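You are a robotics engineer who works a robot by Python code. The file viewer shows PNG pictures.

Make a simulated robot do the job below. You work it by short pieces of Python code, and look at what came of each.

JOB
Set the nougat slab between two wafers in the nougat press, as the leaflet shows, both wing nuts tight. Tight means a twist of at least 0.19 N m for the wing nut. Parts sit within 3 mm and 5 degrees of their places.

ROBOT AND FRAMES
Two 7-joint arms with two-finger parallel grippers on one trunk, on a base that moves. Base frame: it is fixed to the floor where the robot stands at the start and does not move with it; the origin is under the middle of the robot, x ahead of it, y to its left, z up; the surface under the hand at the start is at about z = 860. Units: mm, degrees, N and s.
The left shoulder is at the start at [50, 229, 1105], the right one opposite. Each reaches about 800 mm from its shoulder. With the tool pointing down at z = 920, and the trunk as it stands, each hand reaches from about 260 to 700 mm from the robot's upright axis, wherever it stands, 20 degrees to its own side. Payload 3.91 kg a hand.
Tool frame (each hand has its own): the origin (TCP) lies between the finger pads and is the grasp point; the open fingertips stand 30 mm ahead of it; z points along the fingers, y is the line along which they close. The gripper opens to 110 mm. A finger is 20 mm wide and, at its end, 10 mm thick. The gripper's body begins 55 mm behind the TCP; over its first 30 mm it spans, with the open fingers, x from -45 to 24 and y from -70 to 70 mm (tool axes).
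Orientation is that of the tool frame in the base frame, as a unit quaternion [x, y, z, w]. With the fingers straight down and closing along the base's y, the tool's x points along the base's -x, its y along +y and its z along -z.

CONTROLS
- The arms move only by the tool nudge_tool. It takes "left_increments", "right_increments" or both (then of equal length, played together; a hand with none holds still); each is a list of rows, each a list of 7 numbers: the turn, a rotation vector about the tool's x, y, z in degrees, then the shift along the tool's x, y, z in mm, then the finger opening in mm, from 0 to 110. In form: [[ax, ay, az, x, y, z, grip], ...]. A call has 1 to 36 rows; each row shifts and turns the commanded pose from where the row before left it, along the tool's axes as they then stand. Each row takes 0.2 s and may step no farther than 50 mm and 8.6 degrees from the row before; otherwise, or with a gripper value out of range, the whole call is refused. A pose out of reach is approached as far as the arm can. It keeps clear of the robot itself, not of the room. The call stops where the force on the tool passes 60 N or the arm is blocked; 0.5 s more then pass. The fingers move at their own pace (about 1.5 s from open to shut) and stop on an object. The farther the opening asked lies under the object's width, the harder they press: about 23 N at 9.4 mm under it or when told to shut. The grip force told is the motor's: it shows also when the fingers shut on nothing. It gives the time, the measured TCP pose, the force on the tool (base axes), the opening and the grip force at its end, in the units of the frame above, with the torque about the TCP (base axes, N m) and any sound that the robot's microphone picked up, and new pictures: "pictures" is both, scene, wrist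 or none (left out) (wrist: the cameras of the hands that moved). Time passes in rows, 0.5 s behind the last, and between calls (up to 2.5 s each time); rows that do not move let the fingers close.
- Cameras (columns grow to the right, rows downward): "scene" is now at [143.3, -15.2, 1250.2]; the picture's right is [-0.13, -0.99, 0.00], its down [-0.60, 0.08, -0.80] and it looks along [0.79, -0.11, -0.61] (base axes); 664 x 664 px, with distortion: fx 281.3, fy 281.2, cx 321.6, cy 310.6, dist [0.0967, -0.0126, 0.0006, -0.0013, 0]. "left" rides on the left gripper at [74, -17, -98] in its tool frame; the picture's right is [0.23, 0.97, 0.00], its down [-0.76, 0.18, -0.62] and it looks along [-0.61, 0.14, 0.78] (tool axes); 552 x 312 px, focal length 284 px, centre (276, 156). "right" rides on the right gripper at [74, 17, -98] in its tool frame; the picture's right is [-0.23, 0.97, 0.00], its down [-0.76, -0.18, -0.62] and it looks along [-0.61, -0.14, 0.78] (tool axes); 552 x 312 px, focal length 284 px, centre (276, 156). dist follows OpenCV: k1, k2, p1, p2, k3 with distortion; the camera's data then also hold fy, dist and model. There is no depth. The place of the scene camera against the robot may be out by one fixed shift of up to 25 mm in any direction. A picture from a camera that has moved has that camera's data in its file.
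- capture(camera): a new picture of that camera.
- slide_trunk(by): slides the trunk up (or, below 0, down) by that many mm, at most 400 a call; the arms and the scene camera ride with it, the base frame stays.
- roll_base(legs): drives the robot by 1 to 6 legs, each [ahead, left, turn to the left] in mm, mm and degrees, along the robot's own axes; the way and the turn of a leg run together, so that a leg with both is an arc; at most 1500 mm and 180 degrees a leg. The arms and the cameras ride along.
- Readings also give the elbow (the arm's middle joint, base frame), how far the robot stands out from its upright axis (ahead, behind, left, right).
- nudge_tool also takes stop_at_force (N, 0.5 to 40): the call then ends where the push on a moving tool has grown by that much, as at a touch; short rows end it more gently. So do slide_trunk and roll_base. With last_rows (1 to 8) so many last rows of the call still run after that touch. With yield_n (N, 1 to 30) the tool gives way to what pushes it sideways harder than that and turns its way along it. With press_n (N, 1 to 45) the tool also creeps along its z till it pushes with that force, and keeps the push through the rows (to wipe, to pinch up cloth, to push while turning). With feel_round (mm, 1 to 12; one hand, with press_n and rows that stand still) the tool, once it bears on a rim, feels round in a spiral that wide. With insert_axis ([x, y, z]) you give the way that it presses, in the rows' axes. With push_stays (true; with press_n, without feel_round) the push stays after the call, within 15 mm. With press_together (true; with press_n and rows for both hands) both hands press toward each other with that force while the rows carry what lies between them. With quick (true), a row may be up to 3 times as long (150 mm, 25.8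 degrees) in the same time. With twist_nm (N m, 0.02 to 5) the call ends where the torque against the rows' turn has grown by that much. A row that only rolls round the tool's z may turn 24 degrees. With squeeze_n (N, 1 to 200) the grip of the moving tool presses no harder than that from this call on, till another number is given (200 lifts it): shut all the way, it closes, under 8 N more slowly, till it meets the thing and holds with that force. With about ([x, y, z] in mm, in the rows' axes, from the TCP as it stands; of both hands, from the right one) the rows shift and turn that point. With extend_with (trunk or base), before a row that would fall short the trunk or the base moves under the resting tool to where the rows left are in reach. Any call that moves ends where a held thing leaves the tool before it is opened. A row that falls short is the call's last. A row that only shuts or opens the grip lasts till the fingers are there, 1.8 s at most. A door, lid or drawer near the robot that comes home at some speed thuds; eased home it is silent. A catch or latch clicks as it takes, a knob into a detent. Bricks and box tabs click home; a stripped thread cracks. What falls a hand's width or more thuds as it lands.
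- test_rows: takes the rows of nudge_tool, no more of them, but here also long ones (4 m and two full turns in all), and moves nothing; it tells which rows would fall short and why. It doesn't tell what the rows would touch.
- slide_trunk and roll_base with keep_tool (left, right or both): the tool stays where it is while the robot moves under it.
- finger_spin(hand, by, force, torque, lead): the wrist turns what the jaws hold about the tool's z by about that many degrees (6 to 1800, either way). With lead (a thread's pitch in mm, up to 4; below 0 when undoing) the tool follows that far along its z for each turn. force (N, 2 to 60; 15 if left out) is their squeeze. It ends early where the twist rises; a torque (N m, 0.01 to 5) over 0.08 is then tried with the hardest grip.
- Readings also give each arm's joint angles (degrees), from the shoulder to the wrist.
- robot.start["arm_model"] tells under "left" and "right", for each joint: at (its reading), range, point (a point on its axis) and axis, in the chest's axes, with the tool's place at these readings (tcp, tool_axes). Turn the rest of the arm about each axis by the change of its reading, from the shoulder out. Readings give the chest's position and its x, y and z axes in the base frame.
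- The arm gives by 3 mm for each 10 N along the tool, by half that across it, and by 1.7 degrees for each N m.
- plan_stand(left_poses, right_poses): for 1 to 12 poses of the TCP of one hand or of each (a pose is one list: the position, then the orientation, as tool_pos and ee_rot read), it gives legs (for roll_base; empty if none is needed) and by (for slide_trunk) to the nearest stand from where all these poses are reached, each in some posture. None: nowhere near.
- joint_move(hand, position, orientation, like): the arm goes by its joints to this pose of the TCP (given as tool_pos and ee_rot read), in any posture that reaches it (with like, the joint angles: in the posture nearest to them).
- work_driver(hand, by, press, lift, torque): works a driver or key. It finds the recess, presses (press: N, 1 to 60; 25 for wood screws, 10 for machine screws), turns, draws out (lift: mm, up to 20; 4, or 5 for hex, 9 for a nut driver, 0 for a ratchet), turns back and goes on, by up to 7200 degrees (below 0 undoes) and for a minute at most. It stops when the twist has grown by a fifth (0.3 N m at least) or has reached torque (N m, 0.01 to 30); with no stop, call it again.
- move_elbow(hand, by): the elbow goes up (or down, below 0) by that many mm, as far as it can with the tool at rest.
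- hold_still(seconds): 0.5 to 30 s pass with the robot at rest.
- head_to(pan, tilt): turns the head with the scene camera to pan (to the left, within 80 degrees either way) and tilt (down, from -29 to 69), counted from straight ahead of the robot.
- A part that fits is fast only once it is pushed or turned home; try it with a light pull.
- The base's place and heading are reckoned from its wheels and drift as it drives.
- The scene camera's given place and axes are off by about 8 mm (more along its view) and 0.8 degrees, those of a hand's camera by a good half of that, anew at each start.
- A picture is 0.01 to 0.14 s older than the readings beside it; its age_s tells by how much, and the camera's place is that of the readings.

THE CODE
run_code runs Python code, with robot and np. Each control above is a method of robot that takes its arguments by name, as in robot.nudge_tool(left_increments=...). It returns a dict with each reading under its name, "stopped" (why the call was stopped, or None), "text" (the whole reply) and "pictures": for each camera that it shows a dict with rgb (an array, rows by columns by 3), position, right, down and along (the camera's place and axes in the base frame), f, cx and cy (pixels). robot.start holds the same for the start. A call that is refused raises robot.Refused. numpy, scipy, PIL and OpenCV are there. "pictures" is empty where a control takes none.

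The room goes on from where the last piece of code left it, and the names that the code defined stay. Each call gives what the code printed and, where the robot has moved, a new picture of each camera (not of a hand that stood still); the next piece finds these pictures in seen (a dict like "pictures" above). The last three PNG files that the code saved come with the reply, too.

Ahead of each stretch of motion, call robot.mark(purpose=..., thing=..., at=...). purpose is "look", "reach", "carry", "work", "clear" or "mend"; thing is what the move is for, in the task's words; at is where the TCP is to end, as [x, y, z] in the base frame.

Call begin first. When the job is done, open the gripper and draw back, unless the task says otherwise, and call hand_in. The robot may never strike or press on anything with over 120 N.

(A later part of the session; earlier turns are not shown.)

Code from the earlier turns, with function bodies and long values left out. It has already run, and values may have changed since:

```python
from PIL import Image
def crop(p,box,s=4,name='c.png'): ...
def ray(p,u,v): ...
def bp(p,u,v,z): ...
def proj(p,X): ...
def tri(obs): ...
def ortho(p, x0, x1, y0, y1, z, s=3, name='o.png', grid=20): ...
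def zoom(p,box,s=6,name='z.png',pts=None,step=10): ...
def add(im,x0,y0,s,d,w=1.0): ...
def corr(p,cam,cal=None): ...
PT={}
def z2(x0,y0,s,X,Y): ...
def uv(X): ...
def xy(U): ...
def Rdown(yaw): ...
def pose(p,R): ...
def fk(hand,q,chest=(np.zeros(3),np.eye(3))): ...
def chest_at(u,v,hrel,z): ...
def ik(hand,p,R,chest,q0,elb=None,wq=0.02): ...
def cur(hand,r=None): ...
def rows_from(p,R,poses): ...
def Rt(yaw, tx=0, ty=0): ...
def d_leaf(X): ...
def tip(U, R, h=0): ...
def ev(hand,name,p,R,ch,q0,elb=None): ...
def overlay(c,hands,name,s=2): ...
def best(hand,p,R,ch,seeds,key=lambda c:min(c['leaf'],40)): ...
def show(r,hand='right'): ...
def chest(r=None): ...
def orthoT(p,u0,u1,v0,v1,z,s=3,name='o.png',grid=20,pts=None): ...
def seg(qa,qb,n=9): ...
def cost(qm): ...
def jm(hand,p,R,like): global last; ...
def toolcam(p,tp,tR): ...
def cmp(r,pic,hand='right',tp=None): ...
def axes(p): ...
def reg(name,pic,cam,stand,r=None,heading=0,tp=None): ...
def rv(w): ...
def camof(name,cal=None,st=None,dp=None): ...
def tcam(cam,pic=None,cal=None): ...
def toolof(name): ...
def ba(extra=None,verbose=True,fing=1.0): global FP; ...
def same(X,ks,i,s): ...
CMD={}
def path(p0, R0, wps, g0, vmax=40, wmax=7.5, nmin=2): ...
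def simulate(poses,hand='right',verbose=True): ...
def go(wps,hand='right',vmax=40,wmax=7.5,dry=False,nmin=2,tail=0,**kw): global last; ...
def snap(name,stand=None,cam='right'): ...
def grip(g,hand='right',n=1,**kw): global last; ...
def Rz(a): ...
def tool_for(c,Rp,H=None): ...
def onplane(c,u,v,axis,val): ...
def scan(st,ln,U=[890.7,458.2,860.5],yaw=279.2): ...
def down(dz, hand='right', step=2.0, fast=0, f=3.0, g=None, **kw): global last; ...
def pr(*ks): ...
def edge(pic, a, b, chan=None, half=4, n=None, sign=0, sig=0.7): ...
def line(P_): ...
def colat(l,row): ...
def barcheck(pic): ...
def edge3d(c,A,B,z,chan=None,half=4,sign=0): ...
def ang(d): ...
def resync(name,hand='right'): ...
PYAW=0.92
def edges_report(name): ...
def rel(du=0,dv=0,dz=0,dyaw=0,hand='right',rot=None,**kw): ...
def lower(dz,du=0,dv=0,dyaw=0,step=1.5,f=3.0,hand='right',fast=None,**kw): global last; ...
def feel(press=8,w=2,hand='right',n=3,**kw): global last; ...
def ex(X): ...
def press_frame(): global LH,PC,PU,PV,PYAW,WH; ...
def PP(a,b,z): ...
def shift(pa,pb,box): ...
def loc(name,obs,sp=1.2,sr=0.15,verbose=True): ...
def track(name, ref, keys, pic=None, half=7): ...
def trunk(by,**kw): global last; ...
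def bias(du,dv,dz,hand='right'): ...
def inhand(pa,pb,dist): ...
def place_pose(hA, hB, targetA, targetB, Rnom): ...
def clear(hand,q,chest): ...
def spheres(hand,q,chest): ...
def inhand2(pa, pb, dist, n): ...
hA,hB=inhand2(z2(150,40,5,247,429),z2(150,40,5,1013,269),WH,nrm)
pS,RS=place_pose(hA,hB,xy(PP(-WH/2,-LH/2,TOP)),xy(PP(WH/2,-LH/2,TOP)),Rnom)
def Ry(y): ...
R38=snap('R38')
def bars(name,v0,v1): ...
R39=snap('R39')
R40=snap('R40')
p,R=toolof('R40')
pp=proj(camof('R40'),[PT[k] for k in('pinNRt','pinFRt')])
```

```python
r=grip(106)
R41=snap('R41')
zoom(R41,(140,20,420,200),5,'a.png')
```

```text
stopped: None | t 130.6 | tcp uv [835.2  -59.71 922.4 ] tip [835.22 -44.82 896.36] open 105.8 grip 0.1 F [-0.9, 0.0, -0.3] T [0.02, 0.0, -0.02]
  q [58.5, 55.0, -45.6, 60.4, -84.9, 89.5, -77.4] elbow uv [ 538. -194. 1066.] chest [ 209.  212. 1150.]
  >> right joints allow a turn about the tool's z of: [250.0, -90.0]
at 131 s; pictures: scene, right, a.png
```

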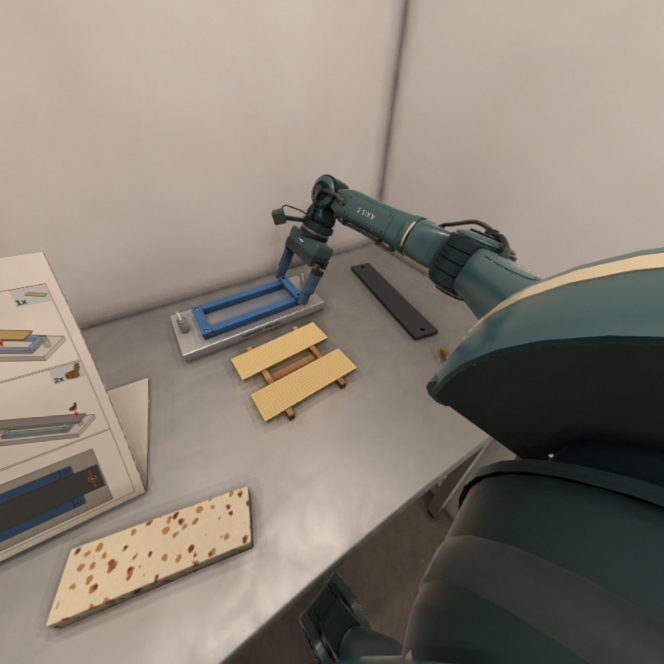

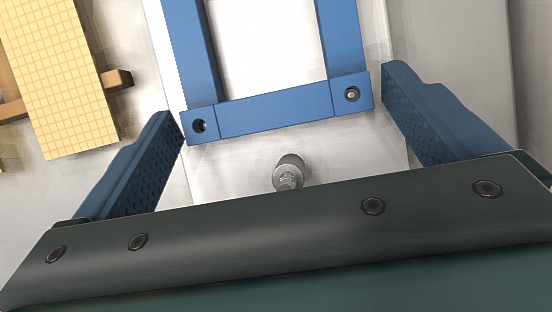

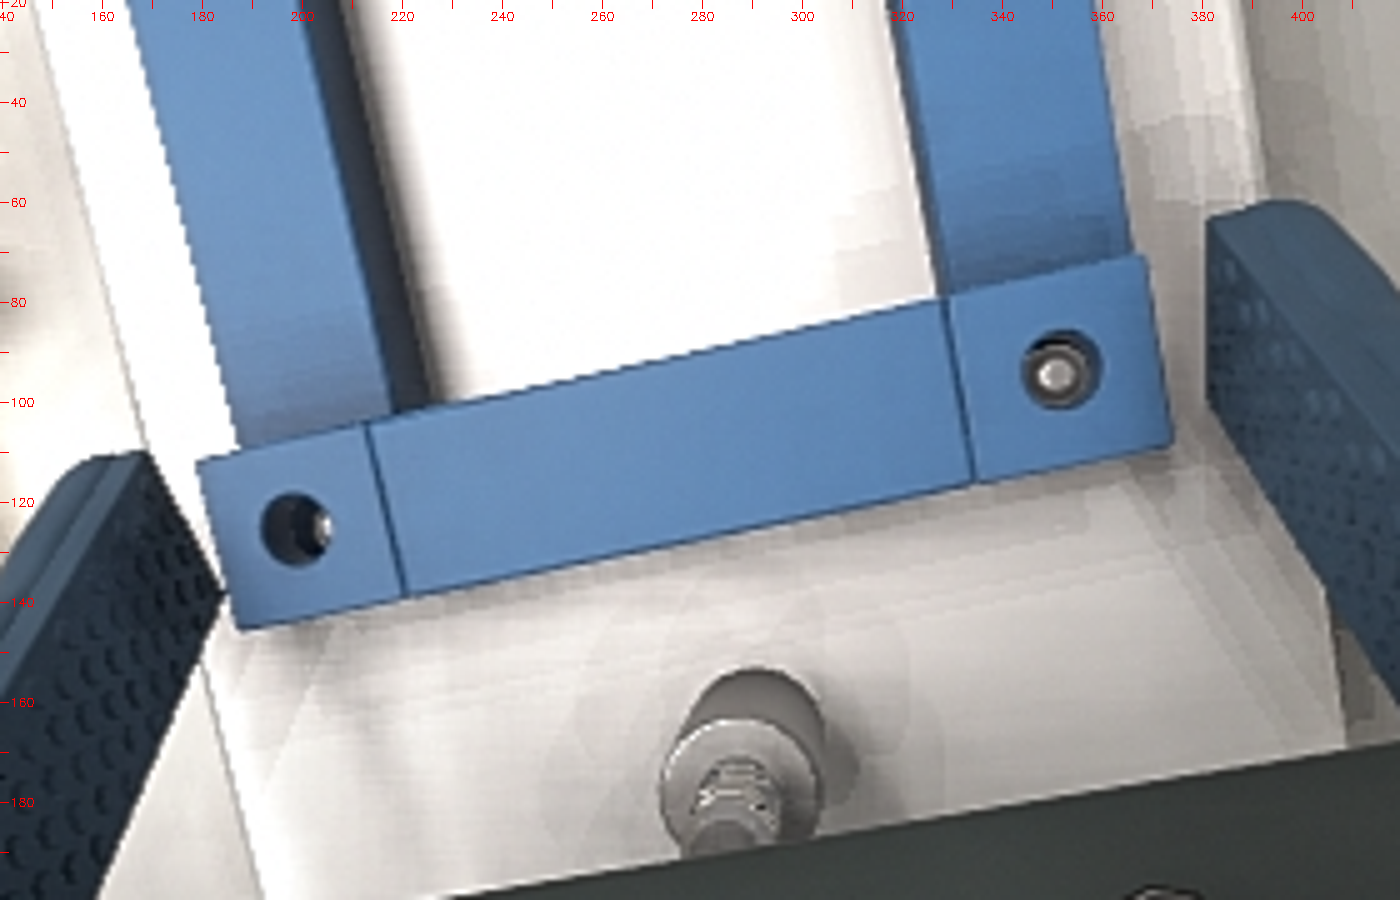

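```python
robot.mark(purpose="mend", thing="short frame bar onto the right pins", at=[float(x) for x in pS])
r=grip(0)
r=lower(7,du=0.2,dv=-1.0,step=0.7,f=4)
R42=snap('R42')
p,R=toolof('R42');print('tip',uv(p+R.apply([0,0,30])),'holes-pins',uv(p+R.apply(hA)-PT['pinNRt']),uv(p+R.apply(hB)-PT['pinFRt']))
pp=proj(camof('R42'),[PT[k] for k in('pinNRt','pinFRt')])
Image.fromarray(np.hstack([zoom(R42,(185,110,215,140),20,None,pts=pp),zoom(R42,(337,78,367,108),20,None,pts=pp)])).save('c.png')
zoom(R42,(140,20,420,200),5,'a.png')
```

```text
stopped: None | t 131.6 | tcp uv [835.2  -59.71 922.4 ] tip [835.22 -44.82 896.36] open 92.9 grip 23.2 F [0.1, -0.3, -0.4] T [0.01, -0.01, 0.01]
  q [58.5, 54.9, -45.6, 60.4, -84.9, 89.5, -77.4] elbow uv [ 538. -194. 1066.] chest [ 209.  212. 1150.]
  >> right joints allow a turn about the tool's z of: [250.0, -90.0]
stopped: stopped in row 5 (right hand): the force on the tool changed by as much as was asked; the commanded pose now lies on the row's line, as far along as the tool got | t 133.1 | tcp uv [835.65 -60.04 922.4 ] tip [835.67 -45.15 896.36] open 92.9 grip 23.2 F [0.4, 0.6, 0.7] T [0.02, 0.02, 0.02]
  q [58.6, 54.8, -45.6, 60.1, -84.9, 89.6, -77.6] elbow uv [ 539. -196. 1060.] chest [ 209.  212. 1150.]
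  >> right joints allow a turn about the tool's z of: [250.0, -90.0]
  >> stopped in row 5 (right hand): the force on the tool changed by as much as was asked; the commanded pose now lies on the row's line, as far along as the tool got
tip [835.6  -44.67 896.1 ] holes-pins [-0.14  0.34 10.59] [-0.13  0.22 10.5 ]
at 133 s; pictures: scene, right, c.png, a.png
```

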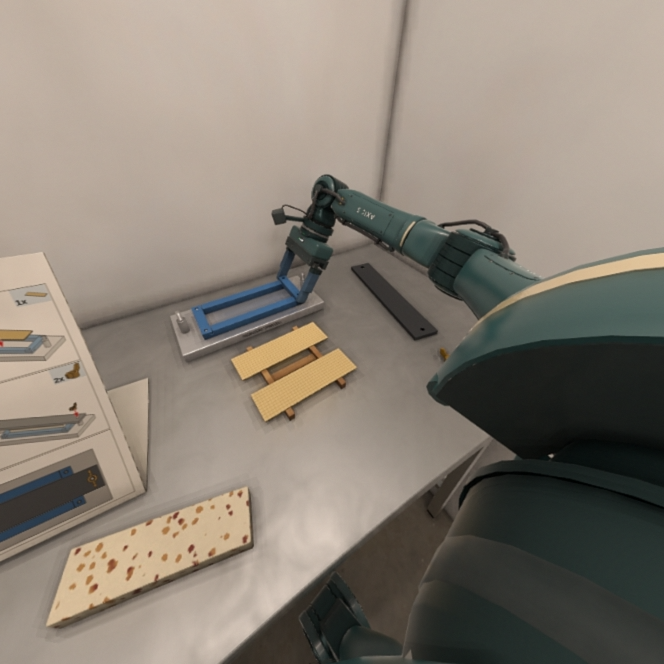

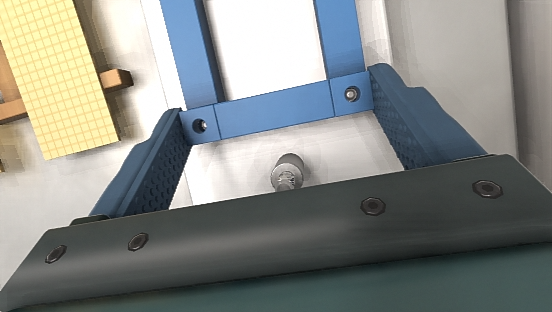

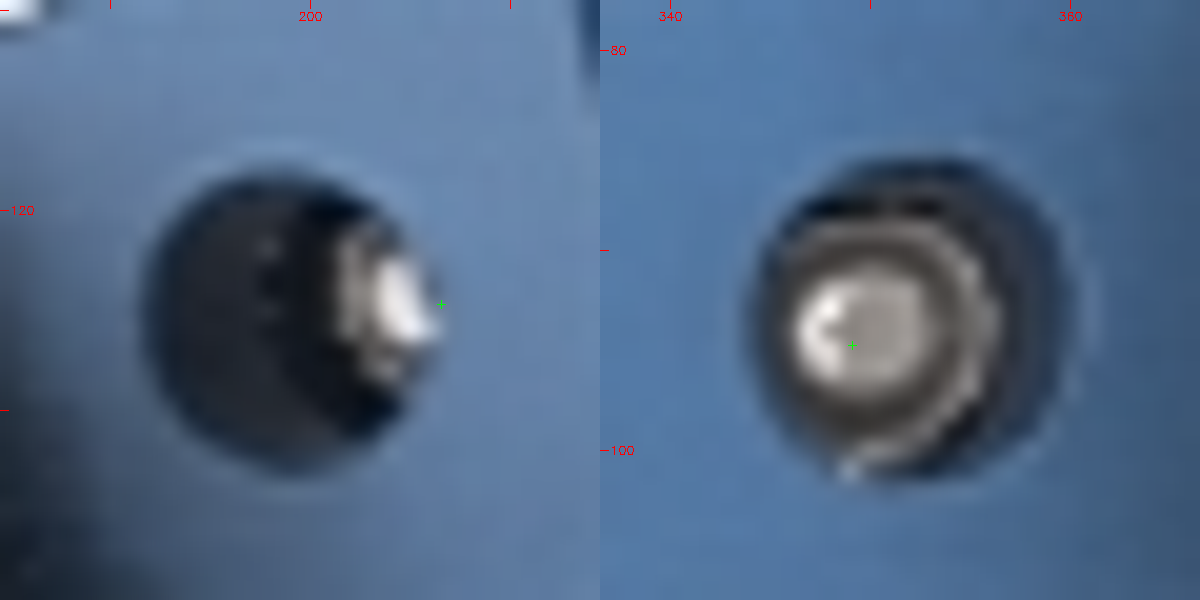

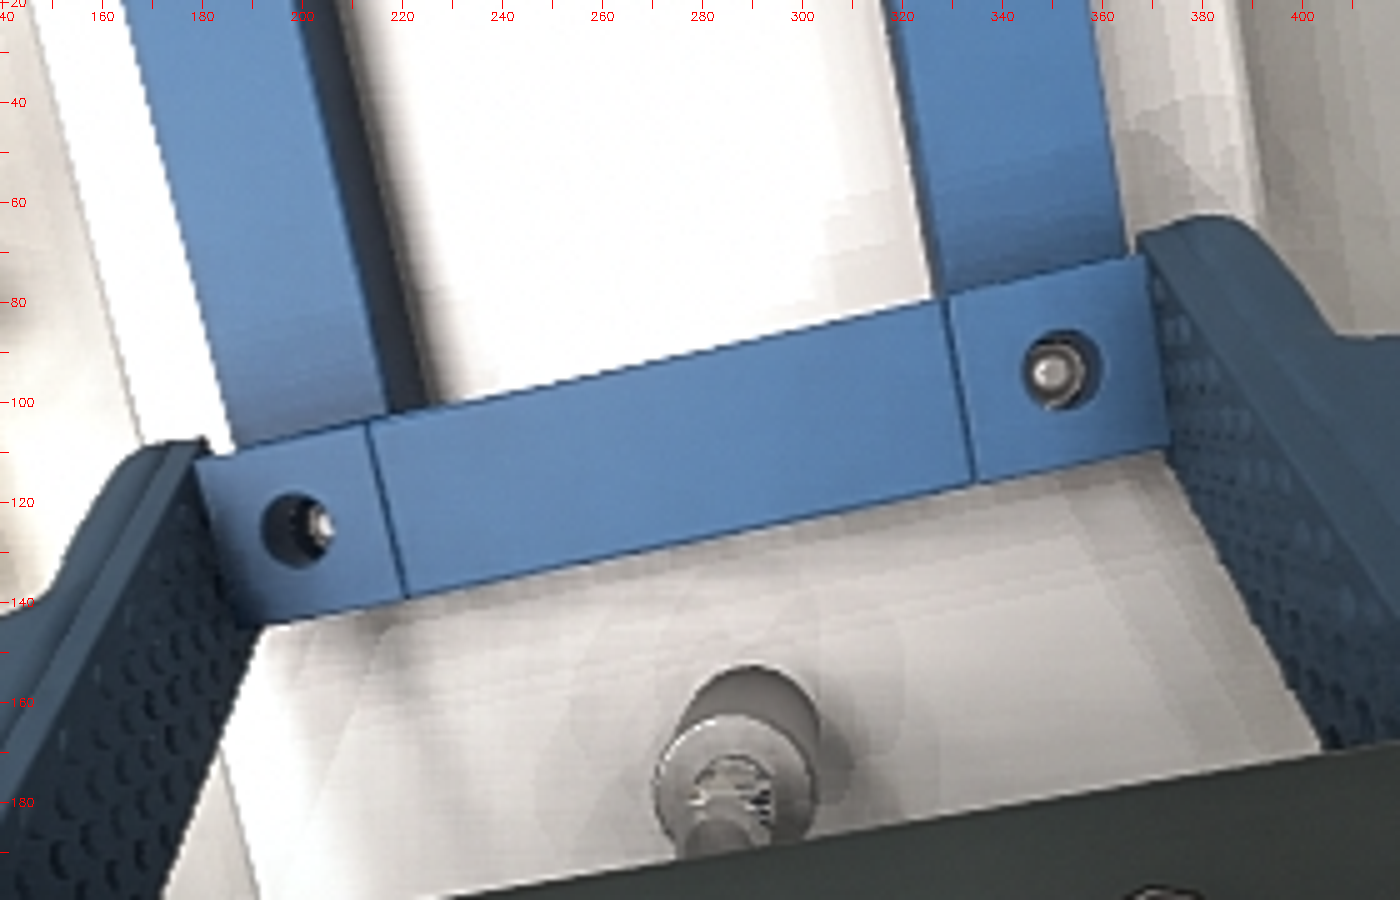

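```python
p,R,g=CMD['right']
r=go([(p+xy([-0.1,-0.3,0.9]),R,0),(p+xy([-0.3,-1.0,0.6]),R,0)],vmax=0.8,tail=1)
R43=snap('R43')
p,R=toolof('R43');print('tip',uv(p+R.apply([0,0,30])),'holes-pins',uv(p+R.apply(hA)-PT['pinNRt']),uv(p+R.apply(hB)-PT['pinFRt']))
pp=proj(camof('R43'),[PT[k] for k in('pinNRt','pinFRt')])
Image.fromarray(np.hstack([zoom(R43,(185,110,215,140),20,None,pts=pp),zoom(R43,(337,78,367,108),20,None,pts=pp)])).save('c.png')
```

```text
stopped: None | t 134.4 | tcp uv [836.16 -62.09 921.8 ] tip [836.18 -47.2  895.76] open 92.9 grip 23.1 F [0.6, -0.2, 0.7] T [-0.02, 0.03, 0.02]
  q [58.5, 55.0, -45.6, 60.1, -84.9, 89.6, -77.7] elbow uv [ 538. -195. 1063.] chest [ 209.  212. 1150.]
  >> right joints allow a turn about the tool's z of: [250.0, -90.0]
  meas-cmd uv [ 0.81 -1.05 -1.2 ] rot [0. 0. 0.]
tip [836.38 -46.27 895.89] holes-pins [ 0.64 -1.24 10.35] [ 0.65 -1.42 10.33]
at 134 s; pictures: scene, c.png
```

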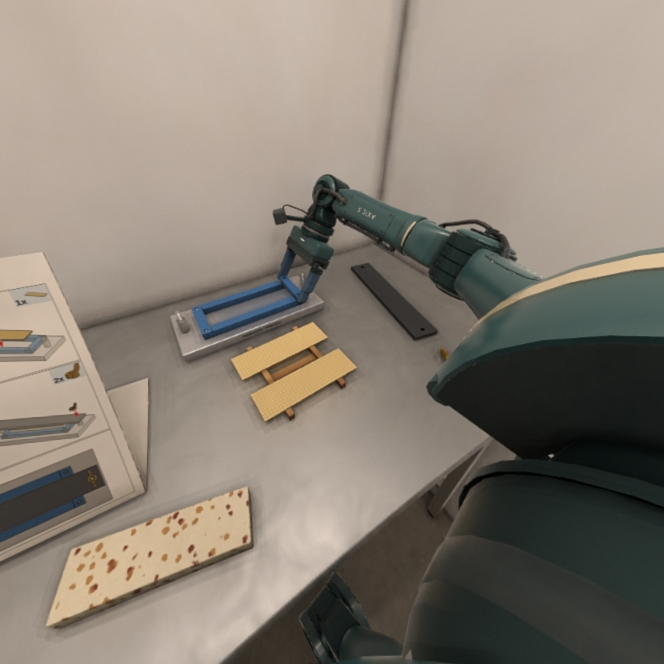

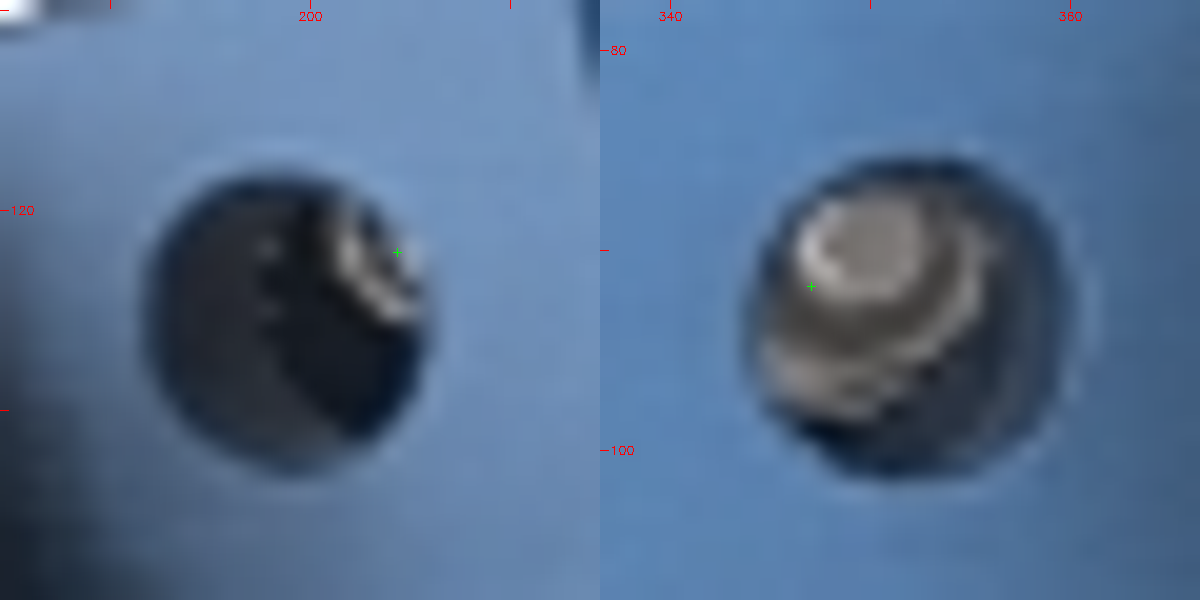

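```python
r=rel(-0.1,0.8,-0.5,nmin=2,tail=1)
R44=snap('R44')
pp=proj(camof('R44'),[PT[k] for k in('pinNRt','pinFRt')])
Image.fromarray(np.hstack([zoom(R44,(185,110,215,140),20,None,pts=pp),zoom(R44,(337,78,367,108),20,None,pts=pp)])).save('c.png')
```

```text
stopped: None | t 135.1 | tcp uv [836.16 -62.09 921.8 ] tip [836.18 -47.2  895.76] open 92.9 grip 22.9 F [-0.2, -0.2, 0.0] T [-0.03, 0.03, -0.01]
  q [58.5, 55.0, -45.6, 60.1, -84.8, 89.6, -77.7] elbow uv [ 538. -195. 1063.] chest [ 209.  212. 1150.]
  >> right joints allow a turn about the tool's z of: [250.0, -90.0]
  meas-cmd uv [ 0.91 -1.85 -0.7 ] rot [0. 0. 0.]
at 135 s; pictures: scene, c.png
```

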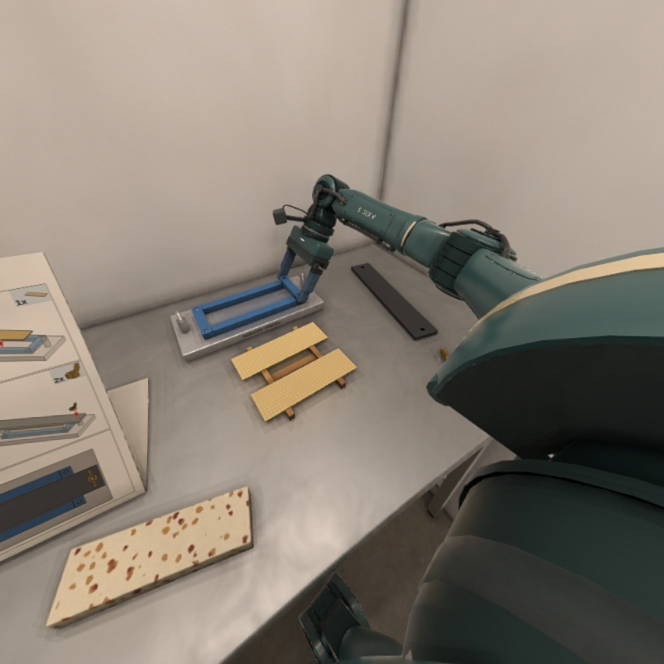

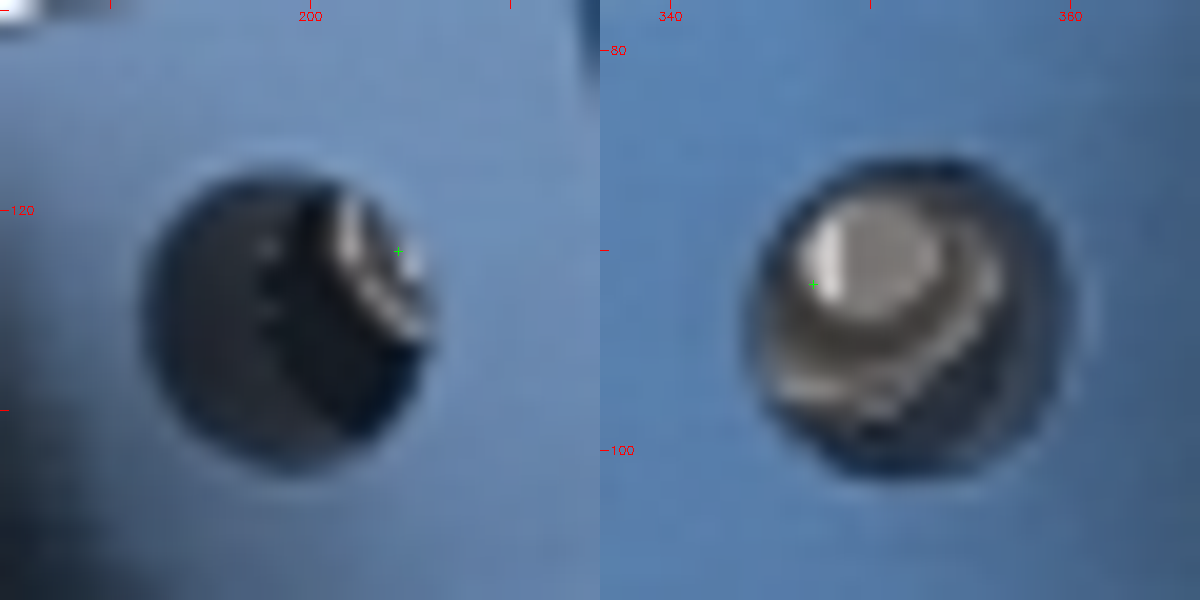

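```python
r=rel(0,0.55,-0.3,nmin=1)
R45=snap('R45')
r=grip(106)
R46=snap('R46')
Image.fromarray(np.hstack([zoom(R45,(185,110,215,140),15,None),zoom(R45,(337,78,367,108),15,None)])).save('c.png')
zoom(R46,(140,20,420,200),5,'a.png')
```

```text
stopped: None | t 135.4 | tcp uv [836.08 -62.2  921.8 ] tip [836.1  -47.31 895.76] open 92.9 grip 23.1 F [0.0, 0.0, -1.0] T [0.04, 0.03, 0.02]
  q [58.5, 55.0, -45.6, 60.1, -84.8, 89.6, -77.7] elbow uv [ 538. -195. 1063.] chest [ 209.  212. 1150.]
  >> right joints allow a turn about the tool's z of: [250.0, -90.0]
  meas-cmd uv [ 0.82 -2.51 -0.4 ] rot [0. 0. 0.]
stopped: None | t 136.0 | tcp uv [835.46 -60.78 923.1 ] tip [835.48 -45.89 897.06] open 106.3 grip 0.0 F [0.5, 0.2, -0.6] T [0.03, -0.01, -0.03]
  q [58.6, 54.9, -45.6, 59.9, -84.9, 89.6, -77.7] elbow uv [ 535. -197. 1064.] chest [ 209.  212. 1150.]
  >> right joints allow a turn about the tool's z of: [250.0, -90.0]
at 136 s; pictures: scene, right, c.png, a.png
```

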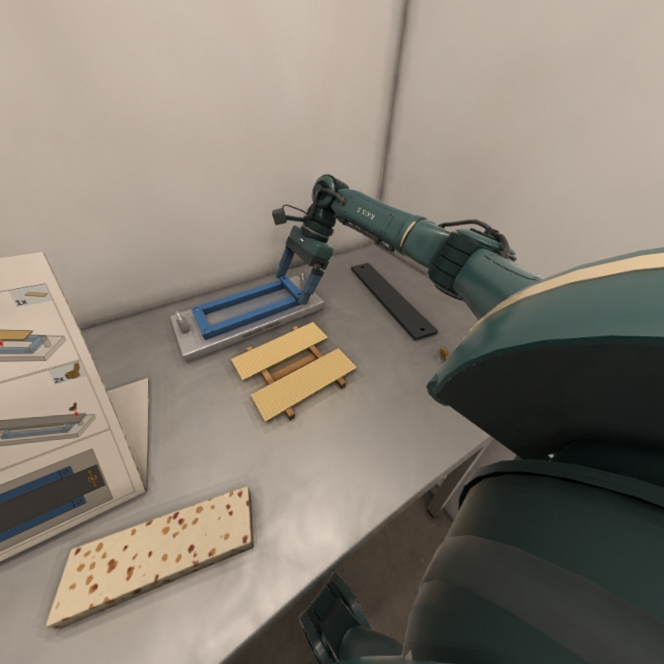

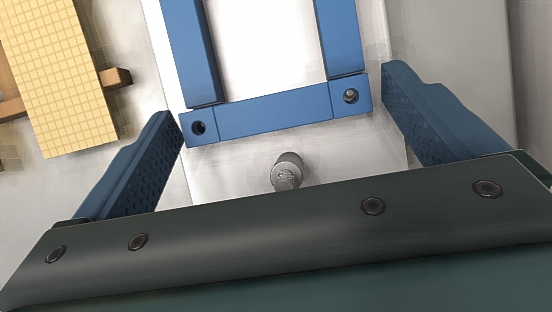

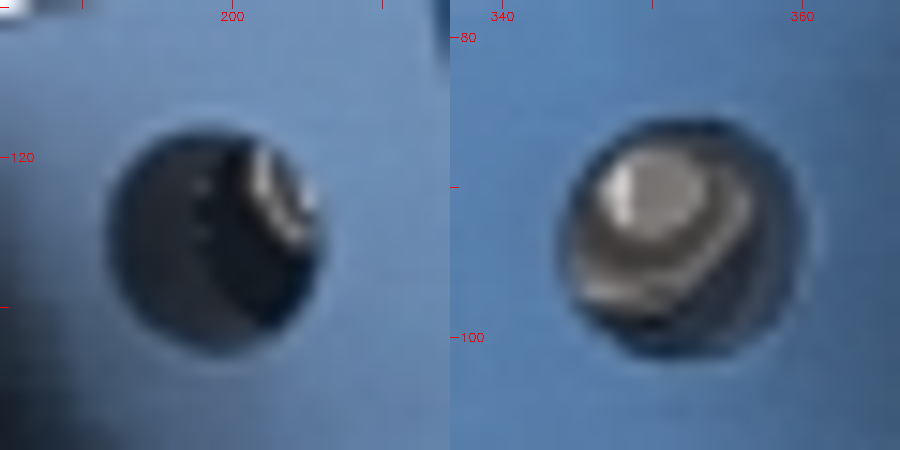

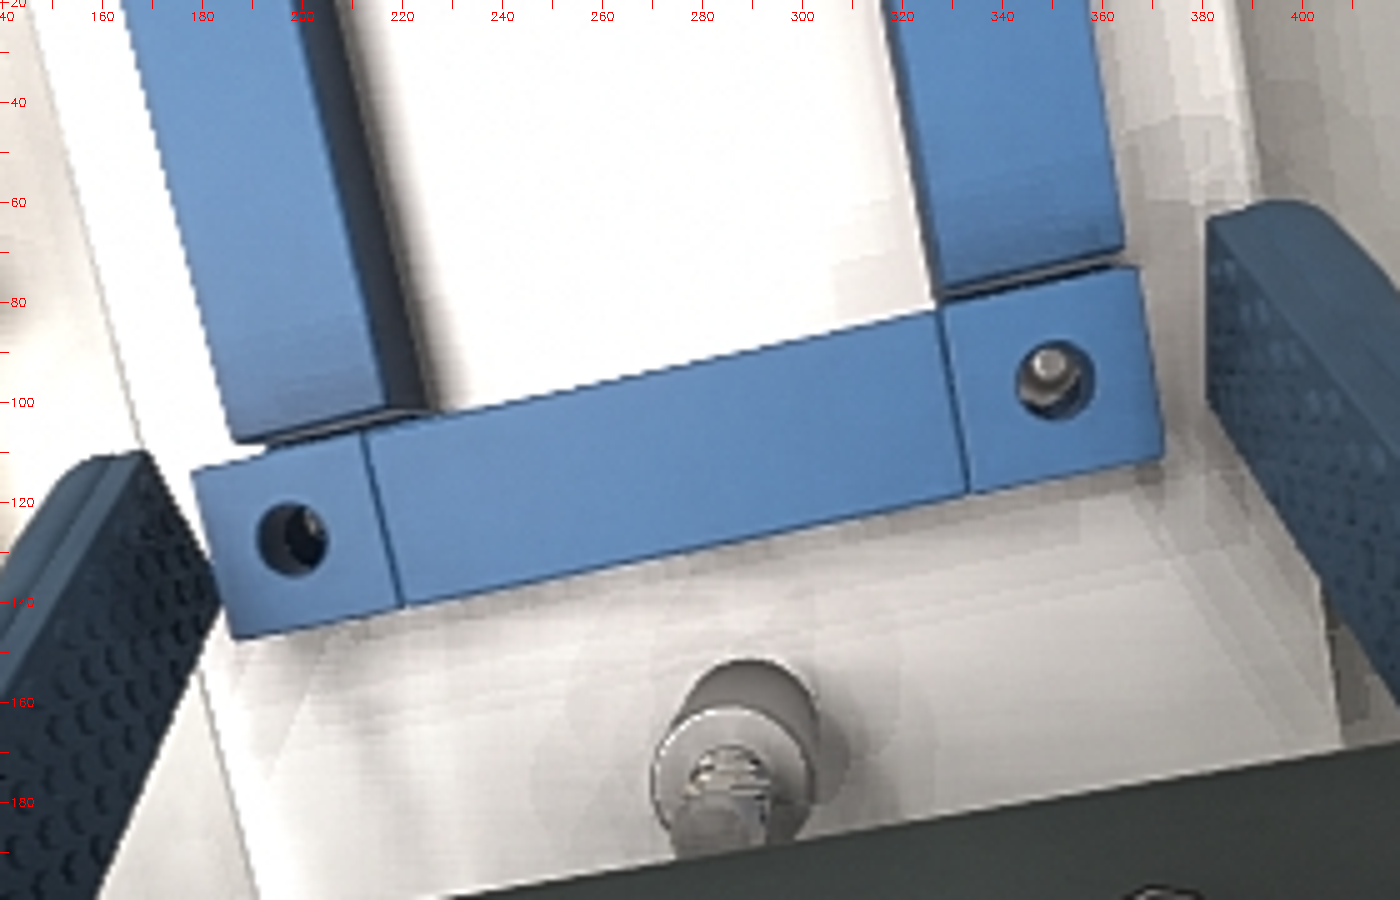

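```python
CMD['right']=(cur('right')[0],CMD['right'][1],106.)
r=rel(0.4,-1.2,5.5,vmax=3,tail=1)
r=grip(0)
R47=snap('R47')
zoom(R47,(140,20,420,200),5,'a.png')
```

```text
stopped: None | t 137.2 | tcp uv [834.83 -61.98 927.7 ] tip [834.85 -47.09 901.66] open 106.3 grip 0.0 F [0.0, 0.2, 0.5] T [0.02, 0.02, -0.02]
  q [59.0, 55.2, -45.5, 60.4, -84.8, 90.1, -77.3] elbow uv [ 541. -196. 1066.] chest [ 209.  212. 1150.]
  >> right joints allow a turn about the tool's z of: [250.0, -90.0]
  meas-cmd uv [-1.03 -0.01 -0.9 ] rot [0. 0. 0.]
stopped: None | t 138.3 | tcp uv [834.83 -61.98 927.7 ] tip [834.85 -47.09 901.66] open 92.8 grip 23.1 F [0.2, 0.7, 1.4] T [0.0, -0.01, 0.0]
  q [59.0, 55.2, -45.5, 60.4, -84.8, 90.1, -77.3] elbow uv [ 541. -196. 1066.] chest [ 209.  212. 1150.]
  >> right joints allow a turn about the tool's z of: [250.0, -90.0]
at 138 s; pictures: scene, right, a.png
```

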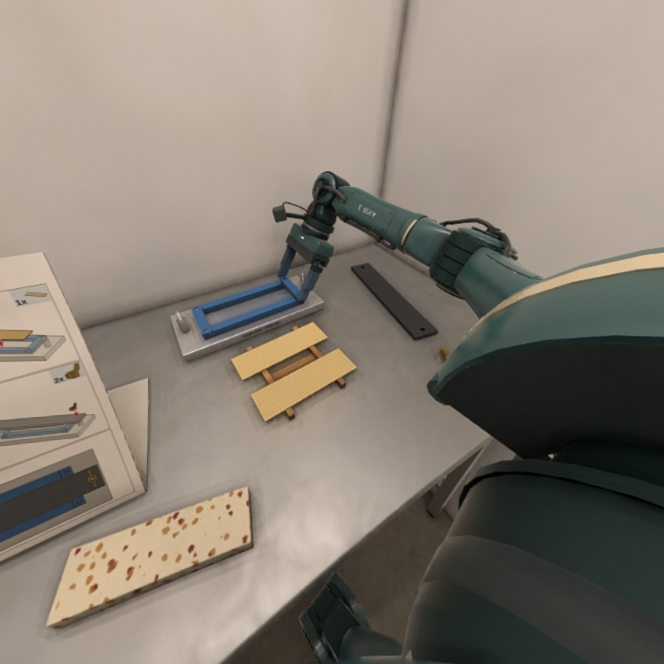

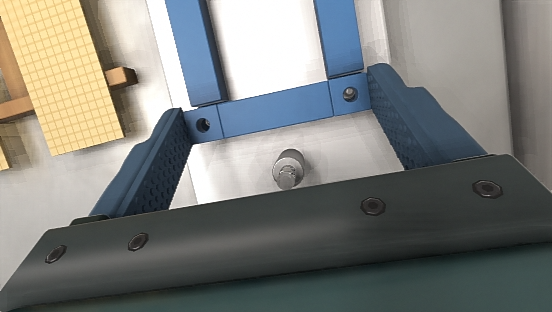

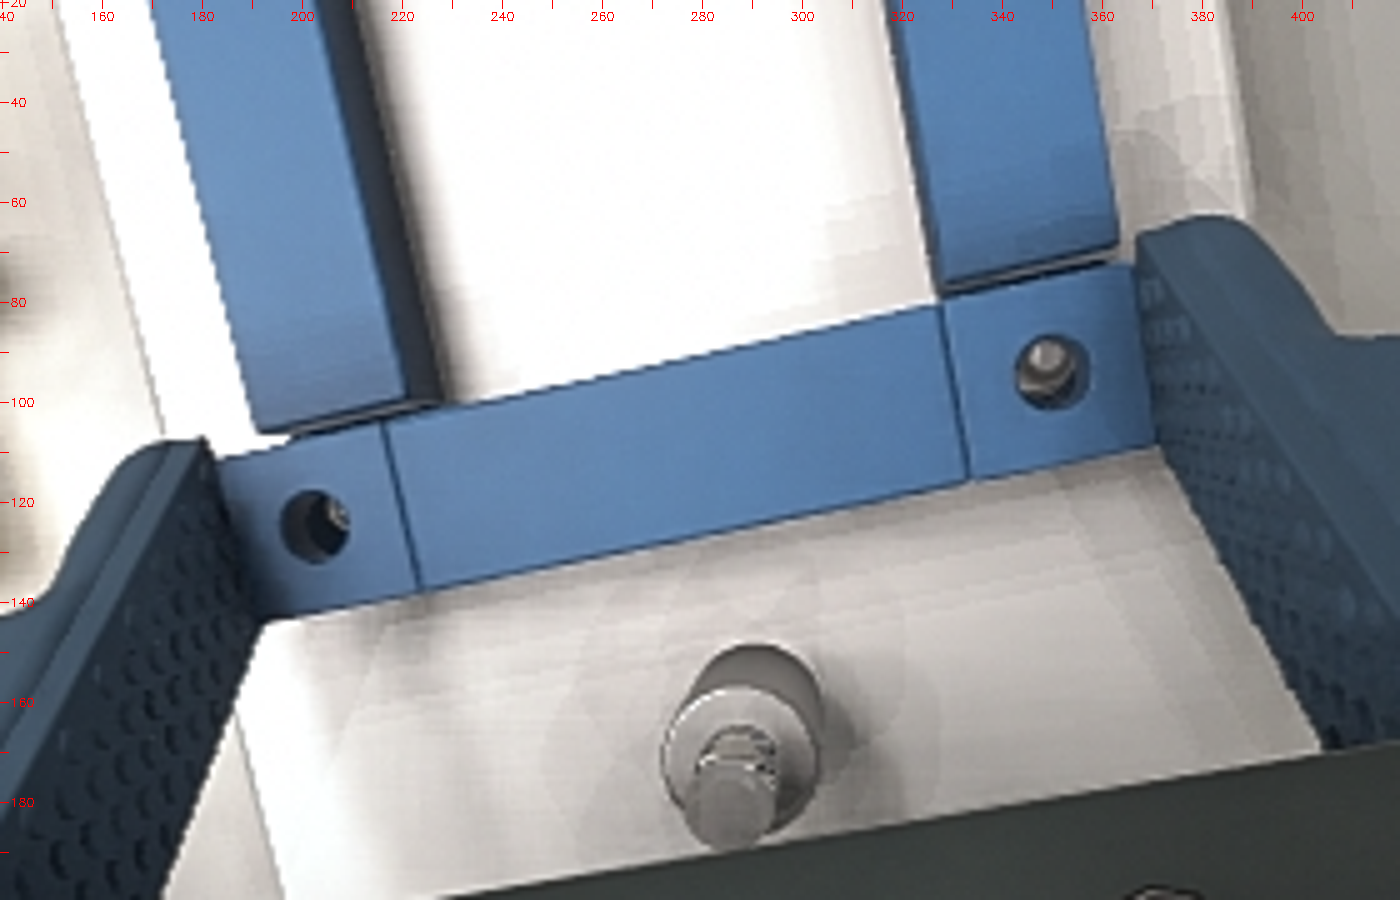

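```python
p,R,g=CMD['right']
r=go([(p+xy([0.5,0.9,0.5]),R,0)],nmin=2)
r=lower(8,step=0.7,f=5)
R48=snap('R48')
zoom(R48,(140,20,420,200),5,'a.png')
```

```text
stopped: None | t 138.9 | tcp uv [836.94 -60.56 927.3 ] tip [836.96 -45.67 901.26] open 92.8 grip 23.2 F [-0.5, 0.6, -0.1] T [0.0, 0.01, 0.01]
  q [59.3, 54.8, -45.6, 59.8, -85.0, 90.3, -77.5] elbow uv [ 540. -196. 1066.] chest [ 209.  212. 1150.]
  >> right joints allow a turn about the tool's z of: [250.0, -90.0]
  meas-cmd uv [ 0.58  0.52 -1.8 ] rot [0. 0. 0.]
stopped: stopped in row 12 (right hand): the force on the tool changed by as much as was asked; the commanded pose now lies on the row's line, as far along as the tool got | t 142.1 | tcp uv [835.41 -61.8  921.2 ] tip [835.43 -46.91 895.16] open 92.8 grip 22.9 F [-0.4, 0.1, 0.8] T [-0.01, 0.01, 0.0]
  q [58.8, 54.6, -45.7, 59.6, -85.0, 89.7, -77.8] elbow uv [ 540. -193. 1063.] chest [ 209.  212. 1150.]
  >> right joints allow a turn about the tool's z of: [250.0, -90.0]
  >> stopped in row 12 (right hand): the force on the tool changed by as much as was asked; the commanded pose now lies on the row's line, as far along as the tool got
at 142 s; pictures: scene, right, a.png
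```

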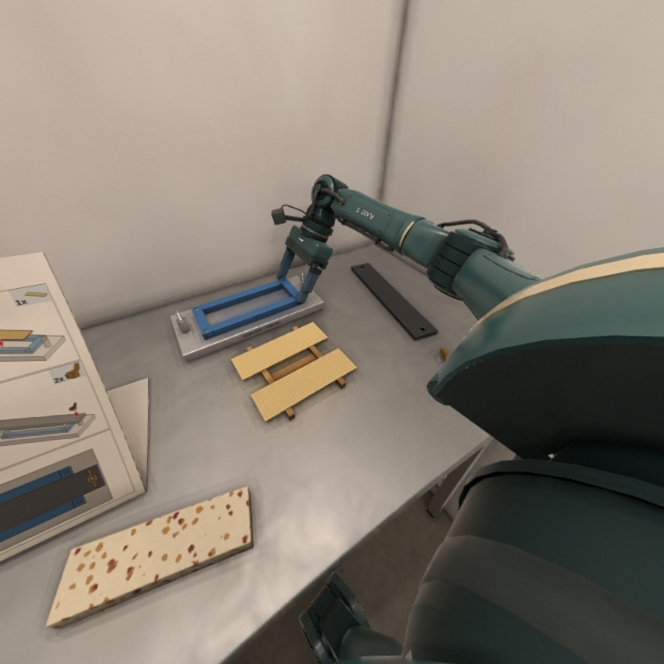

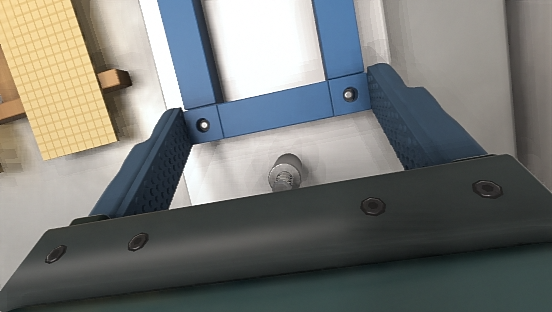

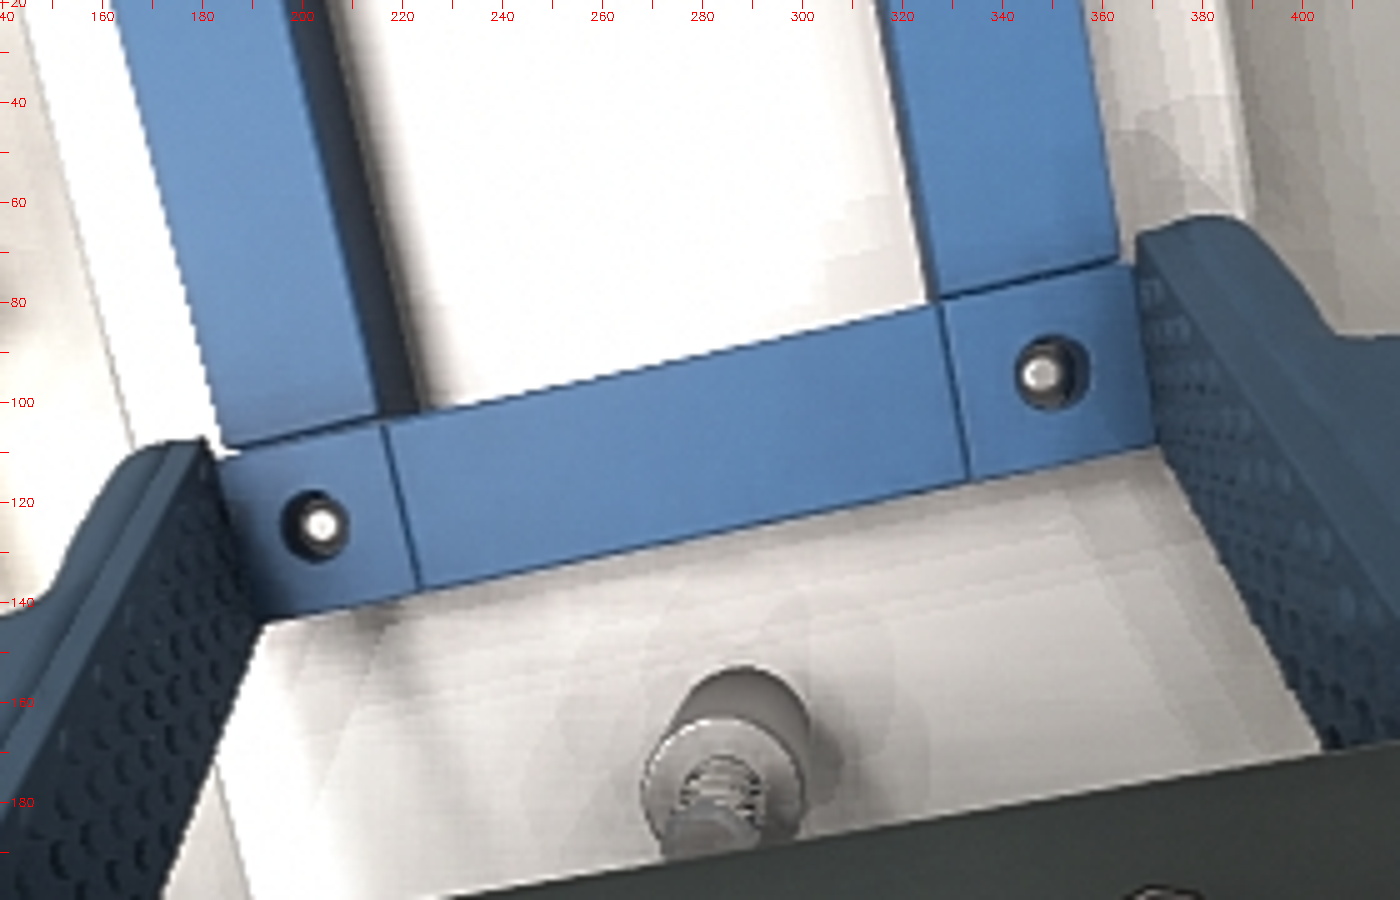

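```python
r=grip(106)
R49=snap('R49')
def rect(pre):
    a=[uv(PT[pre+k]) for k in('NL','NR','FR','FL')];C_=np.mean(a,0);d=a[0]+a[3]-a[1]-a[2]
    return C_,np.degrees(np.arctan2(-d[0],d[1])),np.linalg.norm(d)/2,np.linalg.norm(a[2]+a[3]-a[0]-a[1])/2
WC,wy,wl,ww=rect('w2');print(WC,wy,wl,ww,rect('w1'),rect('n'))
zoom(R49,(140,20,420,200),5,'a.png')
Rw=Rt(270+wy)
robot.mark(purpose="reach", thing="first wafer", at=[float(x) for x in tip([WC[0],WC[1],871.5],Rw)])
p0,Rc,g=CMD['right'];CMD['right']=(p0,Rc,106.)
W=[(p0+xy([0,8,30]),Rc,106),(tip([770,10,945],Rt(272,0,12)),Rt(272,0,12),85),(tip([WC[0],WC[1]-8,920],Rw),Rw,72)]
r=go(W,vmax=30,wmax=6,tail=1)
R50=snap('R50')
orthoT(camof('R50'),560,900,-90,100,875.2,s=4.5,name='b.png',grid=10,pts=[uv(PT[k]) for k in('w2NR','w2FR','w1NR','w1FR')])
```

```text
stopped: None | t 142.8 | tcp uv [836.07 -59.47 921.7 ] tip [836.09 -44.58 895.66] open 105.8 grip 0.0 F [-0.3, -0.3, -0.7] T [0.01, 0.03, -0.02]
  q [58.7, 54.7, -45.7, 59.7, -85.0, 89.7, -77.7] elbow uv [ 539. -195. 1064.] chest [ 209.  212. 1150.]
  >> right joints allow a turn about the tool's z of: [250.0, -90.0]
[698.62  40.04 875.21] 3.1696554936428325 178.01117970038823 55.94838654501794 (array([608.35,  35.11, 875.23]), np.float64(3.2180969415719782), np.float64(177.7549113004378), np.float64(55.52623298212196)) (array([503.46, 263.18, 880.96]), np.float64(-14.718181544354449), np.float64(176.35808389542333), np.float64(53.47500429090221))
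stopped: None | t 145.4 | tcp uv [699.4   33.04 950.7 ] tip [699.53  33.01 920.7 ] open 71.8 grip 0.1 F [-0.2, -0.7, 0.7] T [0.03, 0.03, 0.0]
  q [61.6, 58.9, -56.4, 109.1, -101.0, 102.7, -34.7] elbow uv [ 531. -209. 1082.] chest [ 209.  212. 1150.]
  >> right joints allow a turn about the tool's z of: [210.0, -130.0]
  meas-cmd uv [0.78 1.   0.7 ] rot [-0.06 -0.25  0.39]
at 145 s; pictures: scene, right, a.png, b.png
```

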